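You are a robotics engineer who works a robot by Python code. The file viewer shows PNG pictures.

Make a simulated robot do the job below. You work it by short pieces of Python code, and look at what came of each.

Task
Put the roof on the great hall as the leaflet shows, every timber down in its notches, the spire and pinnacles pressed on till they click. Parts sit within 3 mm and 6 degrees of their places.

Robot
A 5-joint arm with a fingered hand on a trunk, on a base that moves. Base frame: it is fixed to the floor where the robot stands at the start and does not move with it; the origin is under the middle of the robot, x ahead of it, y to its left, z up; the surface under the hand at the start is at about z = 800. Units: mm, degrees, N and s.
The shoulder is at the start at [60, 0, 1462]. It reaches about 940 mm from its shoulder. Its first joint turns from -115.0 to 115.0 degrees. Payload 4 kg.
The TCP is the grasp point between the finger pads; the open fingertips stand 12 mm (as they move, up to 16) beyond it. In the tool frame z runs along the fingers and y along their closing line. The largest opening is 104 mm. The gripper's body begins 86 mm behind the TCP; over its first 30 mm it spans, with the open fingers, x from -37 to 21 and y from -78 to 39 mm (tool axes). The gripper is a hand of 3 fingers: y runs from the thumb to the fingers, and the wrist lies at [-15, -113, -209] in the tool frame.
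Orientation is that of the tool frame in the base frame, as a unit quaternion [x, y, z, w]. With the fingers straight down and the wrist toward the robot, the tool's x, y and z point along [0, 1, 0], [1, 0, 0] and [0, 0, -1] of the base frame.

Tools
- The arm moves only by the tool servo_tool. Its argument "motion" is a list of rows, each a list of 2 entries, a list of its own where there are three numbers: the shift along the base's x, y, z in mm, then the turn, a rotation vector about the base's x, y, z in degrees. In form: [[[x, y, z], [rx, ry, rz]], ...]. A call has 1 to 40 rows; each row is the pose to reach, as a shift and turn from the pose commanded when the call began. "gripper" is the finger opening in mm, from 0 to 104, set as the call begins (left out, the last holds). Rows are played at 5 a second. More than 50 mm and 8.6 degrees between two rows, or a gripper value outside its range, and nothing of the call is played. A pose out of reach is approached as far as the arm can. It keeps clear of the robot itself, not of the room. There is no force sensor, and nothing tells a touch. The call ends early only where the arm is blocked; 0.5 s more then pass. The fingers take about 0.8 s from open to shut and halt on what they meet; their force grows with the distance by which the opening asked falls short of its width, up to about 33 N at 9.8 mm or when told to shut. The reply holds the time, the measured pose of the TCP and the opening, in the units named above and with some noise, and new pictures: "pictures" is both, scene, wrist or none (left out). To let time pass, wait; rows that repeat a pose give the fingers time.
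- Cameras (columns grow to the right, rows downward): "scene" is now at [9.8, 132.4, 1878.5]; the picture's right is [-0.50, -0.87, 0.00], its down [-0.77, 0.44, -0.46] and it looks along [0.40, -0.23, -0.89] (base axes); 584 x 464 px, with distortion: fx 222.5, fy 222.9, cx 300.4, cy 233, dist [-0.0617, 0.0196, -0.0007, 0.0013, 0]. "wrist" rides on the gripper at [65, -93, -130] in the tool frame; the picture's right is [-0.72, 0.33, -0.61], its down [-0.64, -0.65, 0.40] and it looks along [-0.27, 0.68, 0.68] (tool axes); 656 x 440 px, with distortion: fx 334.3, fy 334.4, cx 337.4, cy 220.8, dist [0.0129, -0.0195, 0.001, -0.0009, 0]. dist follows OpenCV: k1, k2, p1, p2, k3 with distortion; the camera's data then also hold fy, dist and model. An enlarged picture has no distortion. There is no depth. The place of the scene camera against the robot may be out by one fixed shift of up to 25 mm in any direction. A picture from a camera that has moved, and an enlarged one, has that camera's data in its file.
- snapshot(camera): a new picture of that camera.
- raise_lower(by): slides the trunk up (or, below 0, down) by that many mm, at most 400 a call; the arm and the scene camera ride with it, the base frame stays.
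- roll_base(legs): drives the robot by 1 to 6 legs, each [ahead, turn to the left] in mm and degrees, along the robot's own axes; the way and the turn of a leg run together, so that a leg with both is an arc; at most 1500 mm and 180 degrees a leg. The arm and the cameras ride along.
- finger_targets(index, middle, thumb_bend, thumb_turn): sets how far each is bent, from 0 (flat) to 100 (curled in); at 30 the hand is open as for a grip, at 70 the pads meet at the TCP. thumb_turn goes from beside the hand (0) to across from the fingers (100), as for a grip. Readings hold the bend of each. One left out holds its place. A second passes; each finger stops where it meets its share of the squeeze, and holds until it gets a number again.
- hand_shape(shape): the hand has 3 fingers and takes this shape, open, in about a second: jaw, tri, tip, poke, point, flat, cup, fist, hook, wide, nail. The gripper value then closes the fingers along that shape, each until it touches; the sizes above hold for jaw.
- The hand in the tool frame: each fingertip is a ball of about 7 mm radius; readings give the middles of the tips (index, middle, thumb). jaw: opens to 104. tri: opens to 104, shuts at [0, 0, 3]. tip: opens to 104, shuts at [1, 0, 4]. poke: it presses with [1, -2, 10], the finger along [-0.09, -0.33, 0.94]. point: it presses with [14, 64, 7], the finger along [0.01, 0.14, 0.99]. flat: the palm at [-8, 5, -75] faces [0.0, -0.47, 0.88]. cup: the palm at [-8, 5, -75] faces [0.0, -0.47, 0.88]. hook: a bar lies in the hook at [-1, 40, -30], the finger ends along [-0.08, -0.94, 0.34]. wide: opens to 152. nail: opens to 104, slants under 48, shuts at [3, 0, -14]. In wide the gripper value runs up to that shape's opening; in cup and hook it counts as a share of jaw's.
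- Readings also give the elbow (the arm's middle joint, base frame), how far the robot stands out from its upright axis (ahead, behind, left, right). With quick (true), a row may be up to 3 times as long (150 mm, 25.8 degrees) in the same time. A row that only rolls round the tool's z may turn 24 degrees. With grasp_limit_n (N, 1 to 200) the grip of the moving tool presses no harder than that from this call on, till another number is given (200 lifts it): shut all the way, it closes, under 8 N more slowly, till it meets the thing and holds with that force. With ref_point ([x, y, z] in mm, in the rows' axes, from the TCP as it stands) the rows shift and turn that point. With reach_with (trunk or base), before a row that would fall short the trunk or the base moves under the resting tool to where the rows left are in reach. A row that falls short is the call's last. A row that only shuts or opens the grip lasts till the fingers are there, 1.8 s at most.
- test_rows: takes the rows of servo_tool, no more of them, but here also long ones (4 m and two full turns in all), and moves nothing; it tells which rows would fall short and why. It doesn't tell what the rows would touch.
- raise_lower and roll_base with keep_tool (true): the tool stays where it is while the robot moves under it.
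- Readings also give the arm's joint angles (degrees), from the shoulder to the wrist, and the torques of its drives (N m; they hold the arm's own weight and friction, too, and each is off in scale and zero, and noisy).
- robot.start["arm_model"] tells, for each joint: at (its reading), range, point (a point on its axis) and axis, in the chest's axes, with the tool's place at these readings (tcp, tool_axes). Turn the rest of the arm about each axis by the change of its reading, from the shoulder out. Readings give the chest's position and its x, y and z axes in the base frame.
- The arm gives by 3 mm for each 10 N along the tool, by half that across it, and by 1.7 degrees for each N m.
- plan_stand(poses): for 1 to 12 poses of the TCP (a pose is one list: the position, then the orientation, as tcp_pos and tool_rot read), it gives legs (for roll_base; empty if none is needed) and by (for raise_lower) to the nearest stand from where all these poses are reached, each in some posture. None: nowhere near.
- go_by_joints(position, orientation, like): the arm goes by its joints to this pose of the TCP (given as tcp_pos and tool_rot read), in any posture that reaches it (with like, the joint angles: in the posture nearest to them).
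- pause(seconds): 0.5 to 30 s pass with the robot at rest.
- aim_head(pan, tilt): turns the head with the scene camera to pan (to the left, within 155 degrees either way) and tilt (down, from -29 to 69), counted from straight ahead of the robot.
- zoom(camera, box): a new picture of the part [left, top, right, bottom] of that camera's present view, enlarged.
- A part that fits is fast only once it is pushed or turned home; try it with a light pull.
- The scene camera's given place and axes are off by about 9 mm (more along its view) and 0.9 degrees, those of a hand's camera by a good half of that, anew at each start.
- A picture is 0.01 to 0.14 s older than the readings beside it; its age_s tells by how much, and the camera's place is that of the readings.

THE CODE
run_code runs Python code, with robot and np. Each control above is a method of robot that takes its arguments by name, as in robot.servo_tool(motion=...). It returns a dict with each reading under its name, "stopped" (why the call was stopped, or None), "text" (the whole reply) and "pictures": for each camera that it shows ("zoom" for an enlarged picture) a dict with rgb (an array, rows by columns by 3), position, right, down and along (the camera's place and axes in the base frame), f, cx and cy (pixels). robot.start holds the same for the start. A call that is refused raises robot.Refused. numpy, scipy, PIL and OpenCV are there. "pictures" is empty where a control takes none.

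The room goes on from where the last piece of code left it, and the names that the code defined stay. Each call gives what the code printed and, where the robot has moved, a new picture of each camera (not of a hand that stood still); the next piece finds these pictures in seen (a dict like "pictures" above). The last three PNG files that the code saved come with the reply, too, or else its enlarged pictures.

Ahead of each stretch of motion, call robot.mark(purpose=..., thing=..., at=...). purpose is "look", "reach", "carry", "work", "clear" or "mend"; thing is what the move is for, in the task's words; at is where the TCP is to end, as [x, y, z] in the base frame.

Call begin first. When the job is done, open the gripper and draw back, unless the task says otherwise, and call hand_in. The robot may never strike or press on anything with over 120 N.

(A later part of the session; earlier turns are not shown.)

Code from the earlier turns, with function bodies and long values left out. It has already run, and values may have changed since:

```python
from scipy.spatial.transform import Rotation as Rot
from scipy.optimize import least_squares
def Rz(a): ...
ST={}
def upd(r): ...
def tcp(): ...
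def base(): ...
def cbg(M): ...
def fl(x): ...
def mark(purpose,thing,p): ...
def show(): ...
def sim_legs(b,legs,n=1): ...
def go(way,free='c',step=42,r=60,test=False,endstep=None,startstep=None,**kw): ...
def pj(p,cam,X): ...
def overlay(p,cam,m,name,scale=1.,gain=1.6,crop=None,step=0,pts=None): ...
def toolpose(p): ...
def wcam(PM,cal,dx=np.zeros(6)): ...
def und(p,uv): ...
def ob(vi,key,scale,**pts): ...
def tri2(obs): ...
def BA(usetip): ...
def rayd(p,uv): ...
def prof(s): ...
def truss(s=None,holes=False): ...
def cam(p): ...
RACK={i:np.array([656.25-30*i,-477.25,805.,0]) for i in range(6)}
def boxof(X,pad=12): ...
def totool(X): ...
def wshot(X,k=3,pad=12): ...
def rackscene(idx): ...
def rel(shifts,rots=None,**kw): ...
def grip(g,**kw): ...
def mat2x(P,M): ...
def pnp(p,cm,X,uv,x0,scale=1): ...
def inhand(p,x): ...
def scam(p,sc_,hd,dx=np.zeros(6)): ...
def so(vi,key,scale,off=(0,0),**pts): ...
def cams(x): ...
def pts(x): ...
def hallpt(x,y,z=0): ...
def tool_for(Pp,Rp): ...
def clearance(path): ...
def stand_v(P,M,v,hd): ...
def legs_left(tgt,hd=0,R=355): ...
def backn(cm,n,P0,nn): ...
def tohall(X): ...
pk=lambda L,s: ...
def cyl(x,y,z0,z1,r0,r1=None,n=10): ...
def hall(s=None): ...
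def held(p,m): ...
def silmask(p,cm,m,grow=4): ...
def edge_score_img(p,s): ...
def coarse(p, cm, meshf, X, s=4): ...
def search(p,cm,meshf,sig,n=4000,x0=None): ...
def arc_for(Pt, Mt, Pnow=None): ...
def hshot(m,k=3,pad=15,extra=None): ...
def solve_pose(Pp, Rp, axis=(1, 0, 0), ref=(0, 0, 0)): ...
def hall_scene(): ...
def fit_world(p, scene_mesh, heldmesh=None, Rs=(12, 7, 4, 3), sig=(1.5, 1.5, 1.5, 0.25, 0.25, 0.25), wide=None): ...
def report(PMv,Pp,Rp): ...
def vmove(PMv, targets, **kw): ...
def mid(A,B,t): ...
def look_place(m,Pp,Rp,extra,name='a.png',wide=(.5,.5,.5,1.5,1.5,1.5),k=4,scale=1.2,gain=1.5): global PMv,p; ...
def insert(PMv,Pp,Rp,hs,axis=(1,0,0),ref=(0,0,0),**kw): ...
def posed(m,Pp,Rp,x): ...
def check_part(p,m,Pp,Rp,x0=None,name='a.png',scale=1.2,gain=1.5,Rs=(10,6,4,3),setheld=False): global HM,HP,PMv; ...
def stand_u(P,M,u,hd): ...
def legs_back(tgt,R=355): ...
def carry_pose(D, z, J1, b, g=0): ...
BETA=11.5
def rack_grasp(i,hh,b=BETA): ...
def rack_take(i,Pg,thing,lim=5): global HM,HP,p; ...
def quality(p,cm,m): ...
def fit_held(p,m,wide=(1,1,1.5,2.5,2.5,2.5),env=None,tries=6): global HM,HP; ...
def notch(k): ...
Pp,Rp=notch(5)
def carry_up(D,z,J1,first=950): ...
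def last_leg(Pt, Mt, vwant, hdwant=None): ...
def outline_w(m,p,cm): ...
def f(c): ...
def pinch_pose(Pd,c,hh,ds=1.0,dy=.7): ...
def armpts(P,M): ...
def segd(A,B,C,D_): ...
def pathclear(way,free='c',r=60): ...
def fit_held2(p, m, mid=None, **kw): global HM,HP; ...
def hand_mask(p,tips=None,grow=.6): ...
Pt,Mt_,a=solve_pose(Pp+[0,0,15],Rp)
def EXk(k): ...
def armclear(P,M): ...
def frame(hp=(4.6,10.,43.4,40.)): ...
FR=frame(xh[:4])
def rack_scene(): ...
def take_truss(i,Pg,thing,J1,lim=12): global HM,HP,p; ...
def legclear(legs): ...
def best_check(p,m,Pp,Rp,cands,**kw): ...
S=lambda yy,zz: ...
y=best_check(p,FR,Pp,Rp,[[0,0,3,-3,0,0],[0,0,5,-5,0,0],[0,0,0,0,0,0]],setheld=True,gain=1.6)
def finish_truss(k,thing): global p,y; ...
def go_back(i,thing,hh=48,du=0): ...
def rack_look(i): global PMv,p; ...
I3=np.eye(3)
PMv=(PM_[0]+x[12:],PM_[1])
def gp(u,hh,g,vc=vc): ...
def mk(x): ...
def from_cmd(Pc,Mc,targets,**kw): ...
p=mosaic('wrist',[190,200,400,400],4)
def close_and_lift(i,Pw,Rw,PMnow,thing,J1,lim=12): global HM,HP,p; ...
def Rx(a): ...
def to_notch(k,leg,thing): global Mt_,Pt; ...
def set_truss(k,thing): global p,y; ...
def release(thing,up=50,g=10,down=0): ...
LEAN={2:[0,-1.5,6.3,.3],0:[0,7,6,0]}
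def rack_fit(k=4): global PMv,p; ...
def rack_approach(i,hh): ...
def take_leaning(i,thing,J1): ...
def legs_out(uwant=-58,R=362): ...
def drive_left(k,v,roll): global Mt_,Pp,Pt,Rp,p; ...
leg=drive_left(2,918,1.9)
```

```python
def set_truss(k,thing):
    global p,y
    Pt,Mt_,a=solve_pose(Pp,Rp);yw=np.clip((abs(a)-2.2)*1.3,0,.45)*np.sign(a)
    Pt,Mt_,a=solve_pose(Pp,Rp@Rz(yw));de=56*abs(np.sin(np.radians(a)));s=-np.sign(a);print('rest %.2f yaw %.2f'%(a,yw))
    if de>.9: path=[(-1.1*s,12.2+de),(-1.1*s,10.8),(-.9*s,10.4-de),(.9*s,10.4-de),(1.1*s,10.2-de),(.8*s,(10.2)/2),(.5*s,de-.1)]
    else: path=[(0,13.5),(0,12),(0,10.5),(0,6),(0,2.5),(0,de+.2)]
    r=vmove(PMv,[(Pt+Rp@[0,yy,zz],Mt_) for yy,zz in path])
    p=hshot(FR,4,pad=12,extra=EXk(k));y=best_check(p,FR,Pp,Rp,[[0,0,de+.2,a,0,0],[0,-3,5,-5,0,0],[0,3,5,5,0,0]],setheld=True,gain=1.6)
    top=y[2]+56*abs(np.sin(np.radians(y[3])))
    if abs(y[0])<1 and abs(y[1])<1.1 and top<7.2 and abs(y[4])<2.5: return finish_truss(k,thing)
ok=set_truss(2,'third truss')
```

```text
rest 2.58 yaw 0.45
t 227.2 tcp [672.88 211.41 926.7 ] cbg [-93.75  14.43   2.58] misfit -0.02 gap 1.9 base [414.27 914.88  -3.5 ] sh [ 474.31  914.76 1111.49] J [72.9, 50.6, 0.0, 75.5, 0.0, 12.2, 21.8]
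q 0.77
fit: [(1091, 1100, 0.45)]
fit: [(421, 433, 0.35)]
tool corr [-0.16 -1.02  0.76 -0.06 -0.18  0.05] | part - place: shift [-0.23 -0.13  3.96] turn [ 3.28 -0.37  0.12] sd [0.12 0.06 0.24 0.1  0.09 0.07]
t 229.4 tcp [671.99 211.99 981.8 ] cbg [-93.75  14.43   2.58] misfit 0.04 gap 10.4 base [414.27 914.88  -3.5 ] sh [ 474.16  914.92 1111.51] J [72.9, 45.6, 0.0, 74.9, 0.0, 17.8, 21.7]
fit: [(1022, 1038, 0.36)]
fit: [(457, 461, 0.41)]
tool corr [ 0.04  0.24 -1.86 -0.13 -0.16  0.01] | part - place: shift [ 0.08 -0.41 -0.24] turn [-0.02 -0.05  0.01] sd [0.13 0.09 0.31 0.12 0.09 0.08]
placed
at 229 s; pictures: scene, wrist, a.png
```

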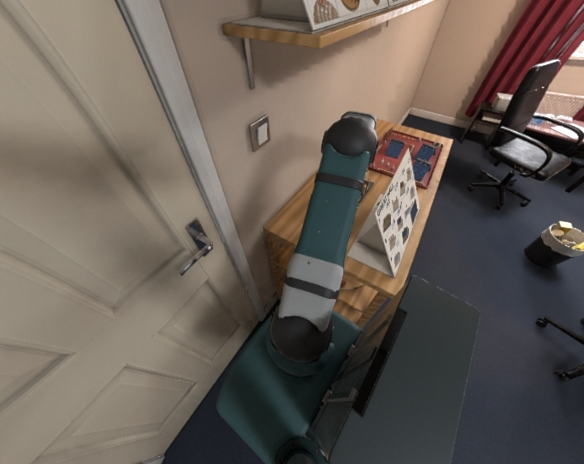

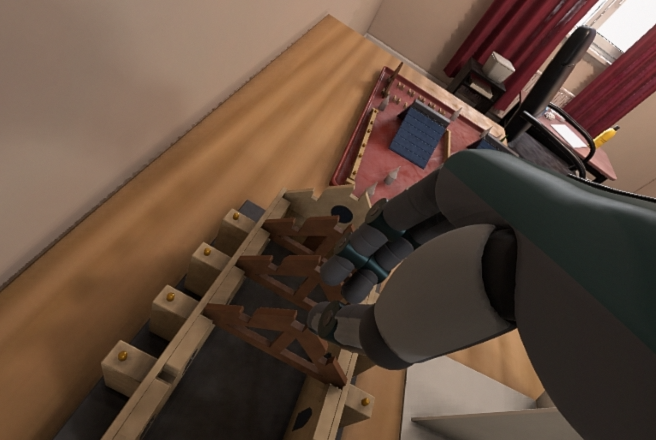

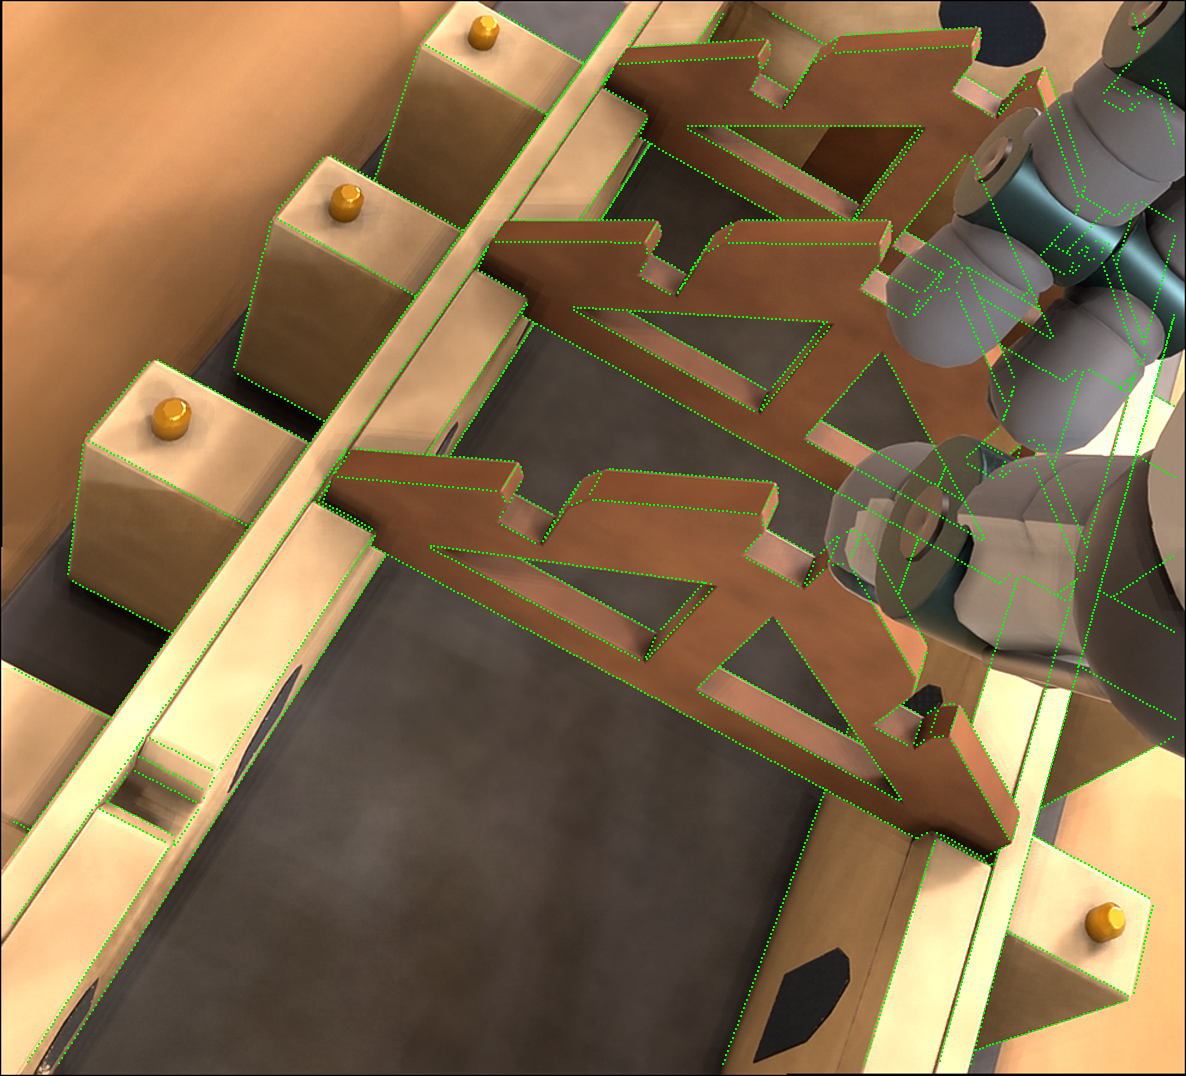

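```python
def go_back(i,thing,hh=48):
    Pg,Mg=rack_grasp(i,hh);Pg=Pg+[0,LEAN[i][1],0];tgt,D=stand_u(Pg,Mg,-66,90);legs=legs_back(tgt,365);print(legs,'clear',clearance(sim_legs(base(),legs,20)))
    P,M=tcp();Pc,Mc=carry_pose(min(D,580),1112,np.clip(ST['joint angles'][0]+4,70,80),BETA)
    way=[[*Pc,*cbg(Mc)]]
    if Pc[0]<600: way=[[min(P[0],650),P[1]+(Pc[1]-P[1])*.75,1112,*cbg(Mc)]]+way
    cl=pathclear(way);print(Pc,'arm clear',cl)
    if min(cl)<15: return None
    mark('reach',thing,Pg)
    r=go(way,free='c',step=48);cl=legclear(legs[:2]);print('leg clear',cl)
    if min(cl)<15: return None
    r=upd(robot.roll_base(legs=legs));show()
    if r['stopped']: return None
    return rack_approach(i,hh)
res=go_back(0,'fourth truss')
if res: q=take_leaning(0,'fourth truss',70)
```

```text
[[-115.347, 3.5], [-573.341, 90.0], [-1302.504, 0.0]] clear 53.884059060101436
[ 616.84  224.81 1112.  ] arm clear [109  92]
t 230.9 tcp [ 616.23  223.72 1111.7 ] cbg [-95.1   11.42  -0.09] misfit 0.13 gap 10.4 base [414.27 914.88  -3.5 ] sh [ 474.19  914.82 1111.5 ] J [76.9, 35.7, 0.0, 68.5, 0.0, 37.4, 18.6]
leg clear [58 92]
t 242.0 tcp [ 597.75 -501.08 1111.  ] cbg [-2.31 11.23 -0.2 ] misfit -0.27 gap 10.4 base [ -86.55 -739.42   89.1 ] sh [ -84.41 -677.88 1112.28] J [76.9, 35.7, 0.0, 68.7, 0.0, 37.3, 18.5]
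fit: [(206, 208, 0.27)]
{0: array([-0.06,  5.36, -0.06,  0.15])} [0.14 0.   0.11]
t 243.9 tcp [ 655.39 -469.43  889.2 ] cbg [-0.27 11.11  0.92] misfit -0.12 gap 10.4 base [ -86.48 -739.3    89.1 ] sh [ -84.46 -678.23 1112.31] J [75.4, 62.0, 0.0, 58.4, 0.0, 20.3, 17.7]
fit: [(333, 353, 0.15)]
{0: array([-0.14,  6.12,  0.05,  0.14])} [0.32 0.   0.53]
t 245.1 tcp [ 656.36 -470.71  856.2 ] cbg [ 0.23 10.62  1.04] misfit -0.17 gap 10.4 base [ -86.48 -739.3    89.1 ] sh [ -84.29 -678.07 1112.3 ] J [75.4, 65.5, 0.0, 57.4, 0.0, 17.6, 17.0]
[ 656.11 -469.93  855.8 ] [1.15, -19.03, -0.15, -7.28, -0.03, -0.54, -0.19]
t 246.0 tcp [ 656.29 -470.84  856.1 ] cbg [ 0.23 10.62  1.04] misfit -0.16 gap 2.0 base [ -86.48 -739.3    89.1 ] sh [ -84.29 -678.07 1112.3 ] J [75.4, 65.5, 0.0, 57.4, 0.0, 17.6, 17.0]
[[5.6, 6.7, 3.9], [-11.8, 8.9, 4.2], [0.0, -7.6, 3.5]] [69.0, 69.0, 69.0, 100.0]
in hand: q 0.73 change [-0.72  0.42 -1.44  0.08 -0.05 -0.03] sd [0.15 0.07 0.23 0.09 0.08 0.07] HP [-10.63  -1.6   51.13] tips [[7.5, 7.0, 49.6], [9.7, -10.0, 46.0], [-6.8, 1.4, 48.7]]
t 248.4 tcp [ 487.32 -453.88 1143.9 ] cbg [ 5.46 10.77  0.2 ] misfit 0.29 gap 1.7 base [ -86.48 -739.3    89.1 ] sh [ -84.26 -678.17 1112.3 ] J [70.2, 18.2, 0.0, 90.2, 0.0, 33.1, 17.5]
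in hand: q 0.75 change [ 1.18 -0.08  1.34  1.42  2.14  1.95] sd [0.15 0.07 0.22 0.09 0.08 0.06] HP [-9.3  -2.21 49.97] tips [[6.5, 6.9, 48.3], [8.3, -10.3, 45.3], [-6.9, 1.7, 47.5]]
tool angles for an upright part [-1.87  9.49  3.12]
at 248 s; pictures: scene, wrist, a.png
```

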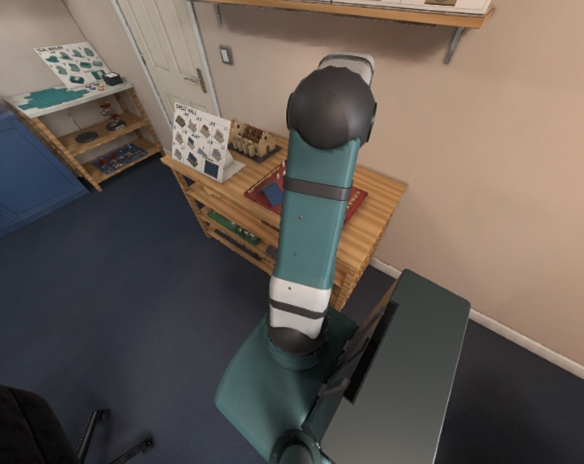

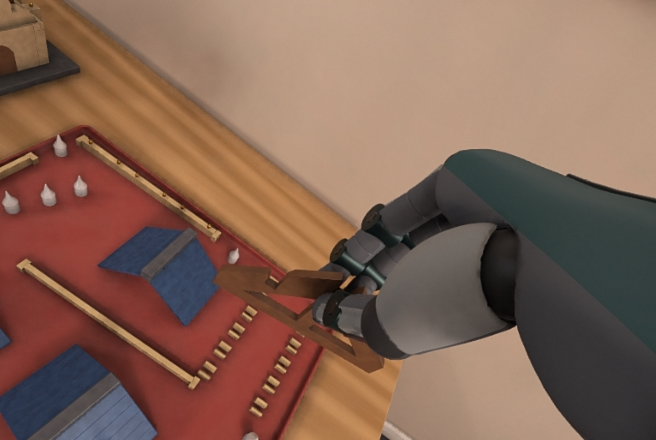

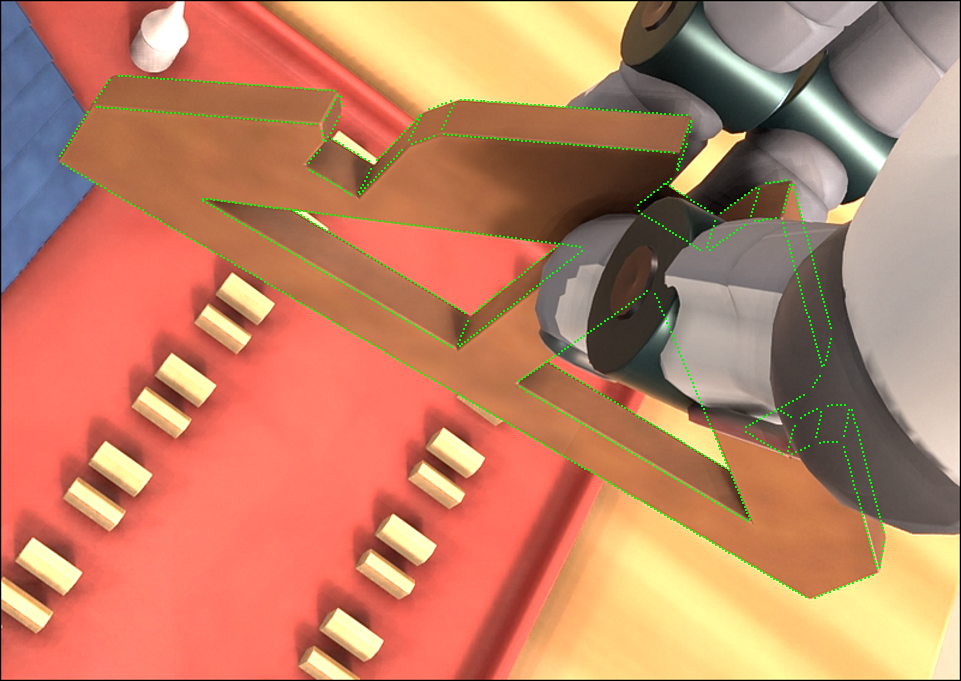

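```python
import inspect
show()
```

```text
t 248.4 tcp [ 487.32 -453.88 1143.9 ] cbg [ 5.46 10.77  0.2 ] misfit 0.29 gap 1.7 base [ -86.48 -739.3    89.1 ] sh [ -84.26 -678.17 1112.3 ] J [70.2, 18.2, 0.0, 90.2, 0.0, 33.1, 17.5]
at 248 s; pictures: none, as the robot has not moved
```

```python
leg=drive_left(1,920,1.9);print(leg, legclear([leg]))
```

```text
[[573.611, -3.892], [701.08, 9.584], [598.906, -94.792]] [[ -86.48 -739.3    89.1 ]
 [ -58.   -166.5    85.21]
 [ -58.    533.76   94.79]
 [ 302.73  926.      0.  ]] [80 81]
t 259.0 tcp [ 592.84  370.92 1144.5 ] cbg [-82.8   10.7    0.03] misfit 0.03 gap 2.0 base [288.62 933.9    1.1 ] sh [ 349.34  935.1  1110.96] J [70.2, 18.3, 0.0, 89.9, 0.0, 33.4, 17.4]
in hand: q 0.72 change [-0.65  0.71  0.51  0.37 -1.85  0.58] sd [0.16 0.08 0.22 0.09 0.09 0.06] HP [-8.17 -1.3  49.66] tips [[6.9, 6.8, 48.9], [6.3, -10.3, 46.0], [-7.5, 1.4, 47.5]]
[676.19 254.08 924.13] [-95.04  10.95   1.2 ]
leg [202.739, -10.071] ends [490.62 920.    -8.97] D 540.924201796164 clear 59.00005985936491
[202.739, -10.071] [119  14]
at 259 s; pictures: scene, wrist, 520_zoom.png, 521_zoom.png, 522_zoom.png
```

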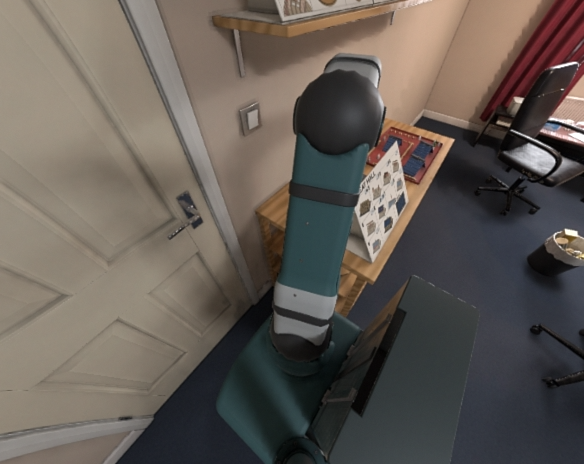

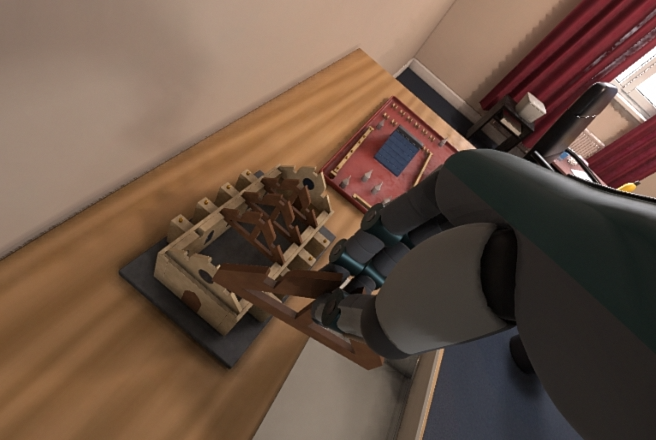

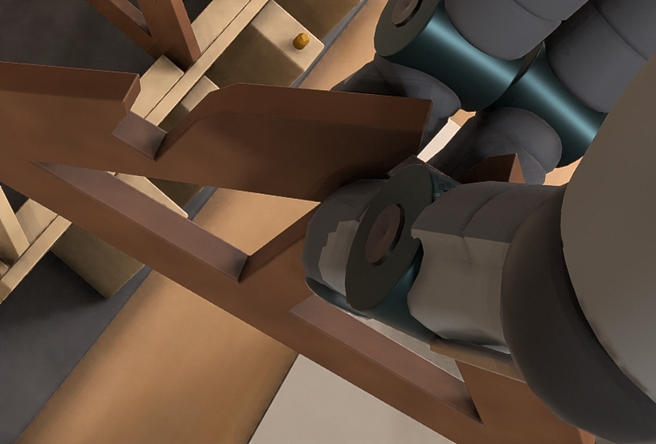

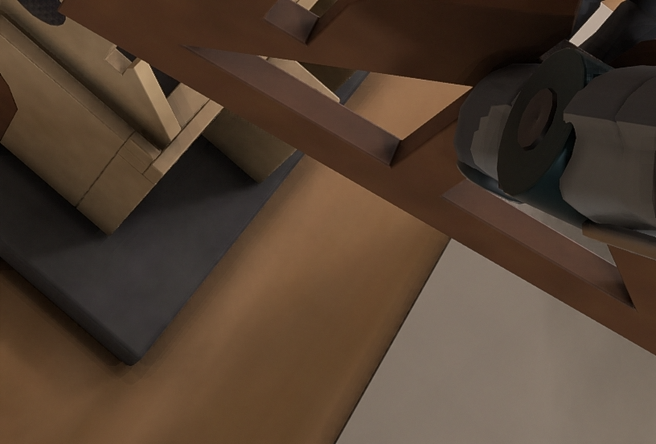

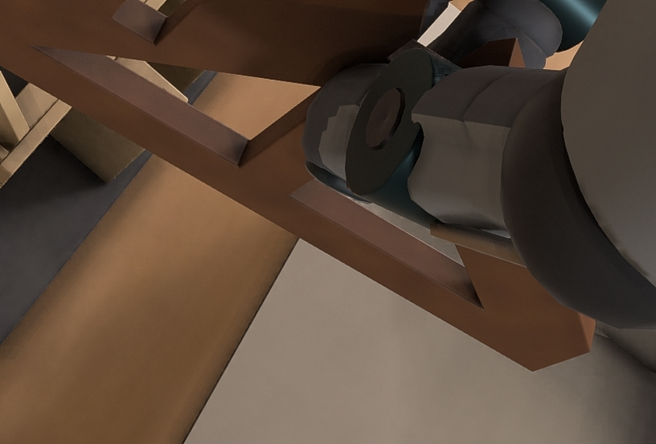

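```python
for roll in (1.9,2.5,3,3.5):
  for v in (920,940,960):
    Pt,Mt_=tool_for(Pp,Rp@Rx(roll));l=last_leg(Pt,Mt_,v);print(roll,v,legclear([l]))
```

```text
leg [202.739, -10.071] ends [490.62 920.    -8.97] D 540.924201796164 clear 59.00005985936491
1.9 920 [119  14]
leg [196.505, 1.36] ends [485.03 940.     2.46] D 573.2230334093871 clear 73.15105736014925
1.9 940 [119  17]
leg [195.43, 13.186] ends [481.87 960.    14.29] D 605.8246976170245 clear 73.20139904714011
1.9 960 [119  23]
leg [193.499, -10.448] ends [481.35 920.    -9.35] D 541.4739449506146 clear 59.00057204940424
2.5 920 [119  21]
leg [186.684, 1.547] ends [475.2  940.     2.65] D 574.4299004065188 clear 73.1513953732254
2.5 940 [119  17]
leg [185.425, 14.026] ends [471.74 960.    15.13] D 607.7614245923517 clear 73.20186577521105
2.5 960 [119  24]
leg [185.843, -10.79] ends [473.67 920.    -9.69] D 541.9607547519233 clear 58.999286355033405
3 920 [119  27]
leg [178.517, 1.719] ends [467.03 940.     2.82] D 575.5189852640847 clear 73.15219097281653
3 940 [119  16]
leg [177.124, 14.797] ends [463.32 960.    15.9 ] D 609.5168052569995 clear 73.20278970413267
3 960 [119  25]
leg [178.229, -11.158] ends [466.03 920.   -10.06] D 542.4756794658226 clear 59.00024958695576
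3.5 920 [119  34]
leg [170.367, 1.906] ends [458.87 940.     3.01] D 576.680508444309 clear 73.15344373518542
3.5 940 [119  17]
leg [168.86, 15.641] ends [454.92 960.    16.74] D 611.4065228796595 clear 73.20419011073375
3.5 960 [119  25]
at 259 s; pictures: none, as the robot has not moved
```

```python
Pt,Mt_=tool_for(Pp,Rp@Rx(2.3));leg=last_leg(Pt,Mt_,914);print(legclear([leg]))
d=to_notch(1,leg,'fourth truss')
```

```text
leg [199.485, -13.676] ends [486.64 914.   -12.58] D 531.7121524301914 clear 52.99969507966239
[119  29]
leg clear [119  29]
t 261.1 tcp [ 651.02  295.84 1144.3 ] cbg [-96.39  10.77   0.14] misfit -0.11 gap 2.0 base [489.48 910.52 -12.3 ] sh [ 545.2   900.63 1112.71] J [70.1, 18.4, 0.0, 89.9, 0.0, 33.4, 17.4]
[675.84 254.09 940.11] [-95.05  11.35   1.18] rest 2.3033431948172773
arm clear [120  32]
t 262.9 tcp [675.19 253.97 938.8 ] cbg [-95.09  11.26   0.99] misfit -0.04 gap 2.4 base [489.48 910.52 -12.3 ] sh [ 545.29  900.65 1112.7 ] J [68.5, 39.5, 0.0, 92.7, 0.0, 8.4, 17.9]
in hand: q 0.75 change [ 0.55 -0.51  0.05 -0.8   1.18 -4.6 ] sd [0.12 0.07 0.17 0.07 0.08 0.06] HP [-9.28 -1.76 49.39] tips [[6.6, 6.7, 48.5], [6.6, -9.3, 45.9], [-6.6, 1.0, 47.3]]
fit: [(1217, 1367, 0.47)]
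tool corr [ 0.22 -1.18 -0.44  0.02 -0.16  0.03] sd [0.03 0.03 0.05 0.03 0.03 0.01]
part - place (part axes): shift [ 0.29 -0.84 14.44] turn [ 1.54  1.5  -4.56]
at 263 s; pictures: scene, wrist, a.png
```

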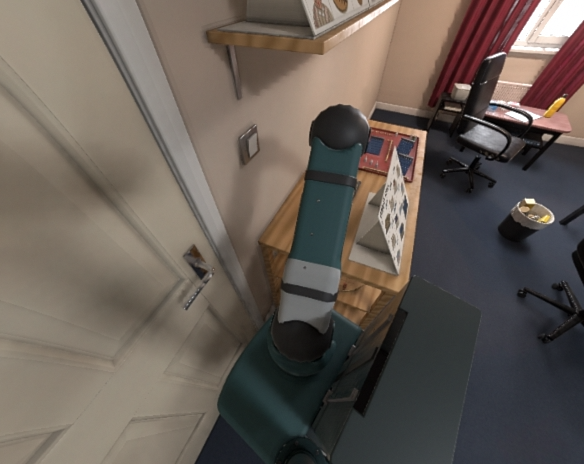

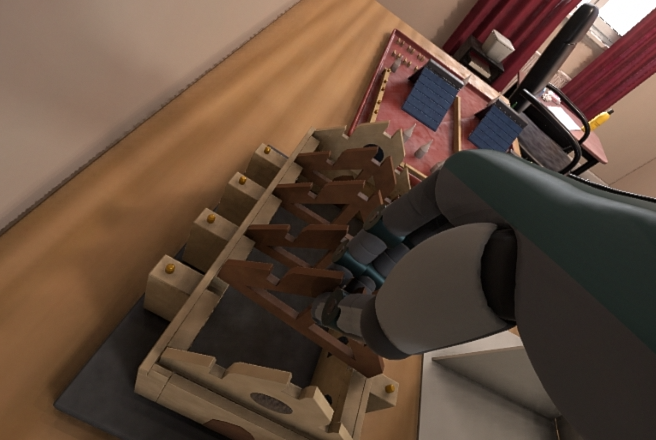

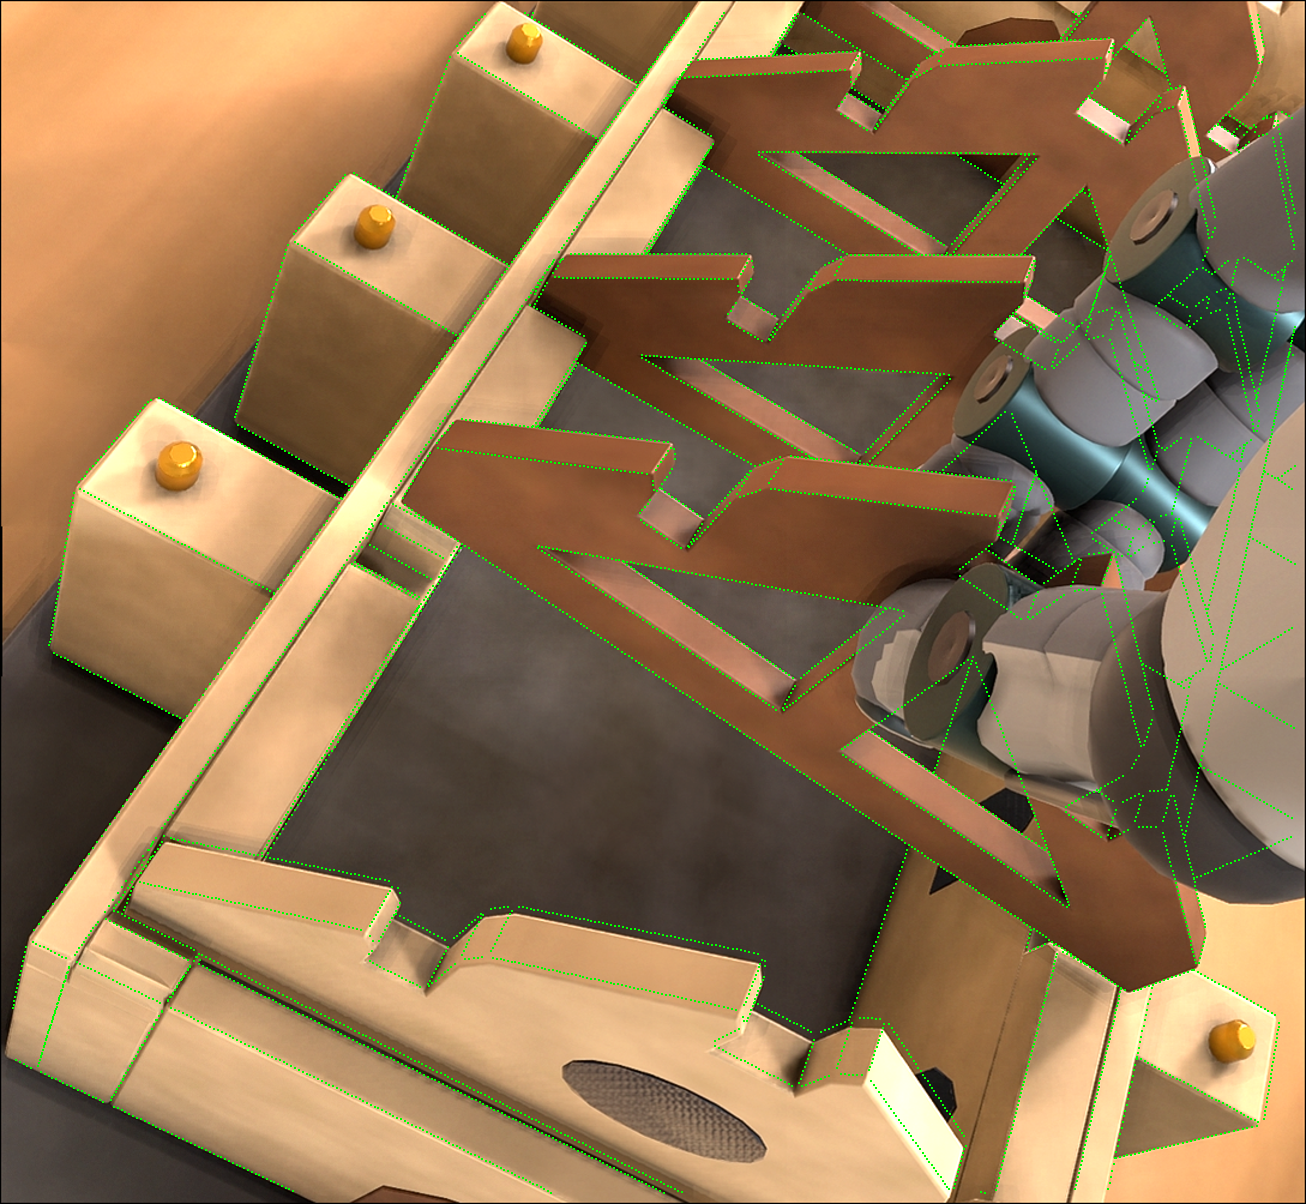

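```python
Pt,Mt_,a=solve_pose(Pp,Rp);print(Pt,cbg(Mt_),a)
print(armclear(Pt,Mt_))
for roll in (0,1,2):
    Pt,Mt_=tool_for(Pp,Rp@Rx(roll));l=arc_for(Pt,Mt_);print(roll,cbg(Mt_),l,legclear([l]))
```

```text
[679.78 254.53 924.04] [-90.35   8.18   2.39] -1.681961287544257
[123, 73]
0 [-90.42   9.86   2.46] [-30.474, 2.505] [115  73]
1 [-90.46  10.86   2.49] [-46.913, 3.651] [110  73]
2 [-90.51  11.86   2.53] [-63.261, 4.794] [105  73]
at 263 s; pictures: none, as the robot has not moved
```

```python
Pt,Mt_,a=solve_pose(Pp,Rp)
r=vmove(PMv,[(0.5*(PMv[0]+Pt+[0,0,15]),Rot.from_rotvec(Rot.from_matrix(Mt_@PMv[1].T).as_rotvec()*.5).as_matrix()@PMv[1]),(Pt+[0,0,14],Mt_)])
d=look_place(FR,Pp,Rp,EXk(1),gain=1.8)
print(solve_pose(Pp,Rp)[2])
```

```text
t 263.7 tcp [679.6  254.89 939.9 ] cbg [-90.24   8.21   2.46] misfit 0.19 gap 2.4 base [489.48 910.52 -12.3 ] sh [ 545.32  900.56 1112.7 ] J [67.9, 39.3, 0.0, 93.0, 0.0, 7.5, 12.6]
in hand: q 0.73 change [ 0.01 -0.01 -0.04  0.02 -0.   -0.  ] sd [0.13 0.06 0.17 0.07 0.08 0.06] HP [-9.28 -1.75 49.42] tips [[6.6, 6.7, 48.6], [6.6, -9.3, 46.0], [-6.6, 1.0, 47.3]]
fit: [(1280, 1323, 0.71)]
tool corr [-0.81 -0.9   0.05  0.21 -0.2  -0.11] sd [0.04 0.03 0.05 0.02 0.03 0.02]
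part - place (part axes): shift [ 0.84 -0.01 15.26] turn [-1.52  0.21 -0.09]
-1.6686038351531784
at 264 s; pictures: scene, wrist, a.png
```

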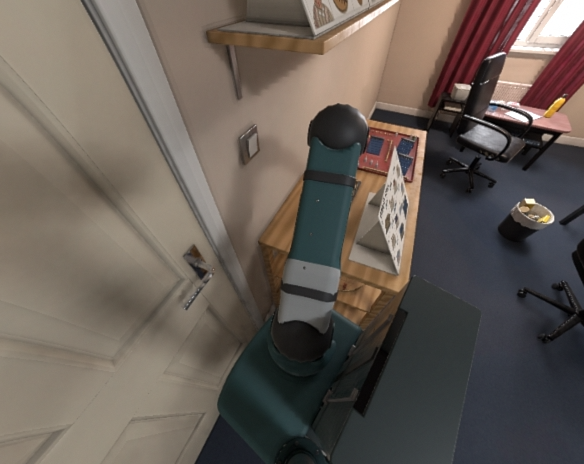

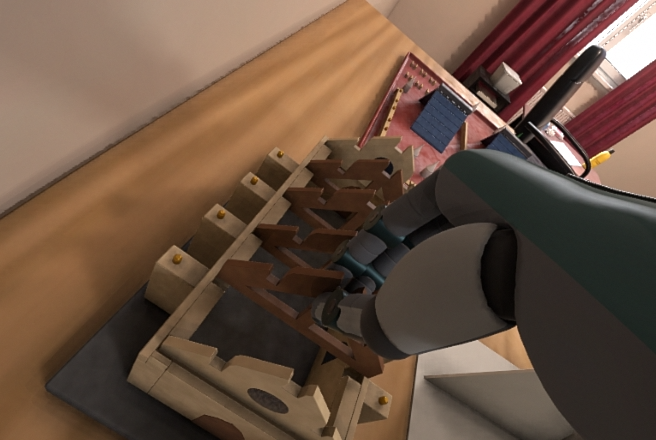

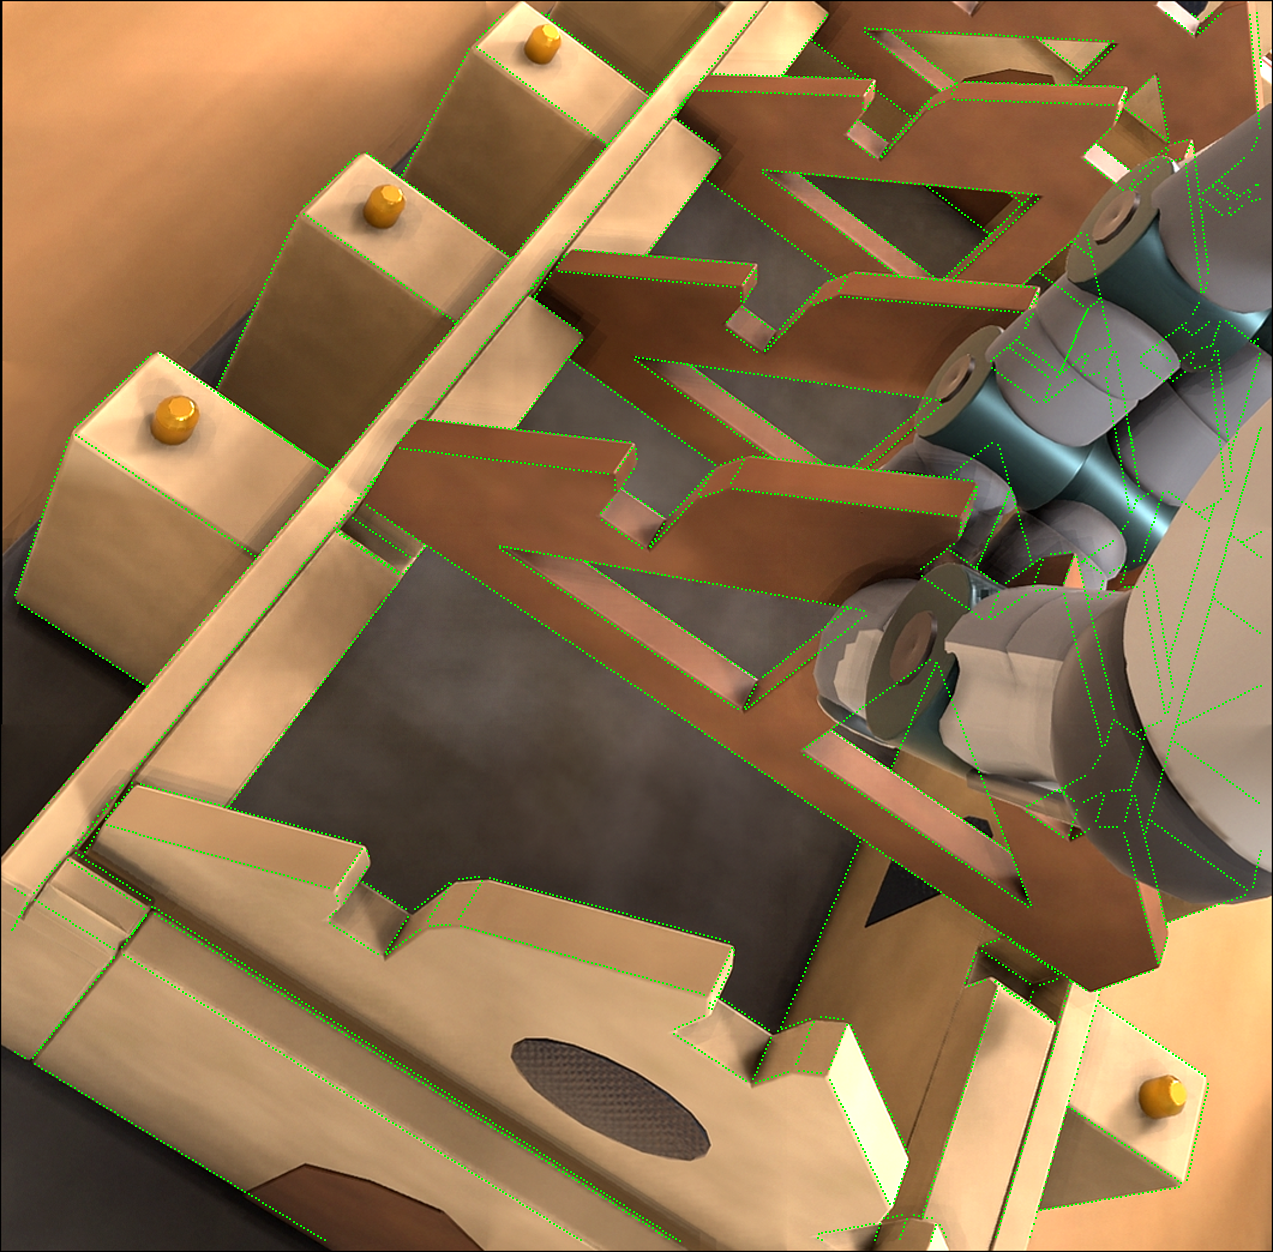

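```python
ok=set_truss(1,'fourth truss');print(ok)
```

```text
rest -1.67 yaw -0.00
t 265.3 tcp [679.83 255.57 926.6 ] cbg [-90.24   8.33   2.44] misfit 0.34 gap 2.4 base [489.38 910.5  -12.3 ] sh [ 545.38  900.36 1112.69] J [67.8, 40.6, 0.0, 93.5, 0.0, 5.8, 12.7]
q 0.73
fit: [(1356, 1401, 0.7)]
fit: [(423, 429, 0.44)]
tool corr [-0.62 -0.94  0.29  0.27 -0.04 -0.08] | part - place: shift [0.37 0.3  2.45] turn [-1.23 -1.17  0.26] sd [0.11 0.07 0.2  0.08 0.08 0.07]
t 267.7 tcp [679.74 256.27 981.6 ] cbg [-90.35   8.22   2.45] misfit 0.02 gap 9.8 base [489.38 910.5  -12.3 ] sh [ 545.35  900.46 1112.7 ] J [67.9, 35.3, 0.0, 92.3, 0.0, 12.3, 12.7]
fit: [(1251, 1280, 0.61)]
fit: [(488, 495, 0.4)]
tool corr [-0.04 -1.26  0.19  0.15 -0.17 -0.  ] | part - place: shift [ 0.42  0.52 -0.22] turn [0.06 0.22 0.2 ] sd [0.12 0.1  0.28 0.11 0.08 0.07]
placed
True
at 268 s; pictures: scene, wrist, a.png
```

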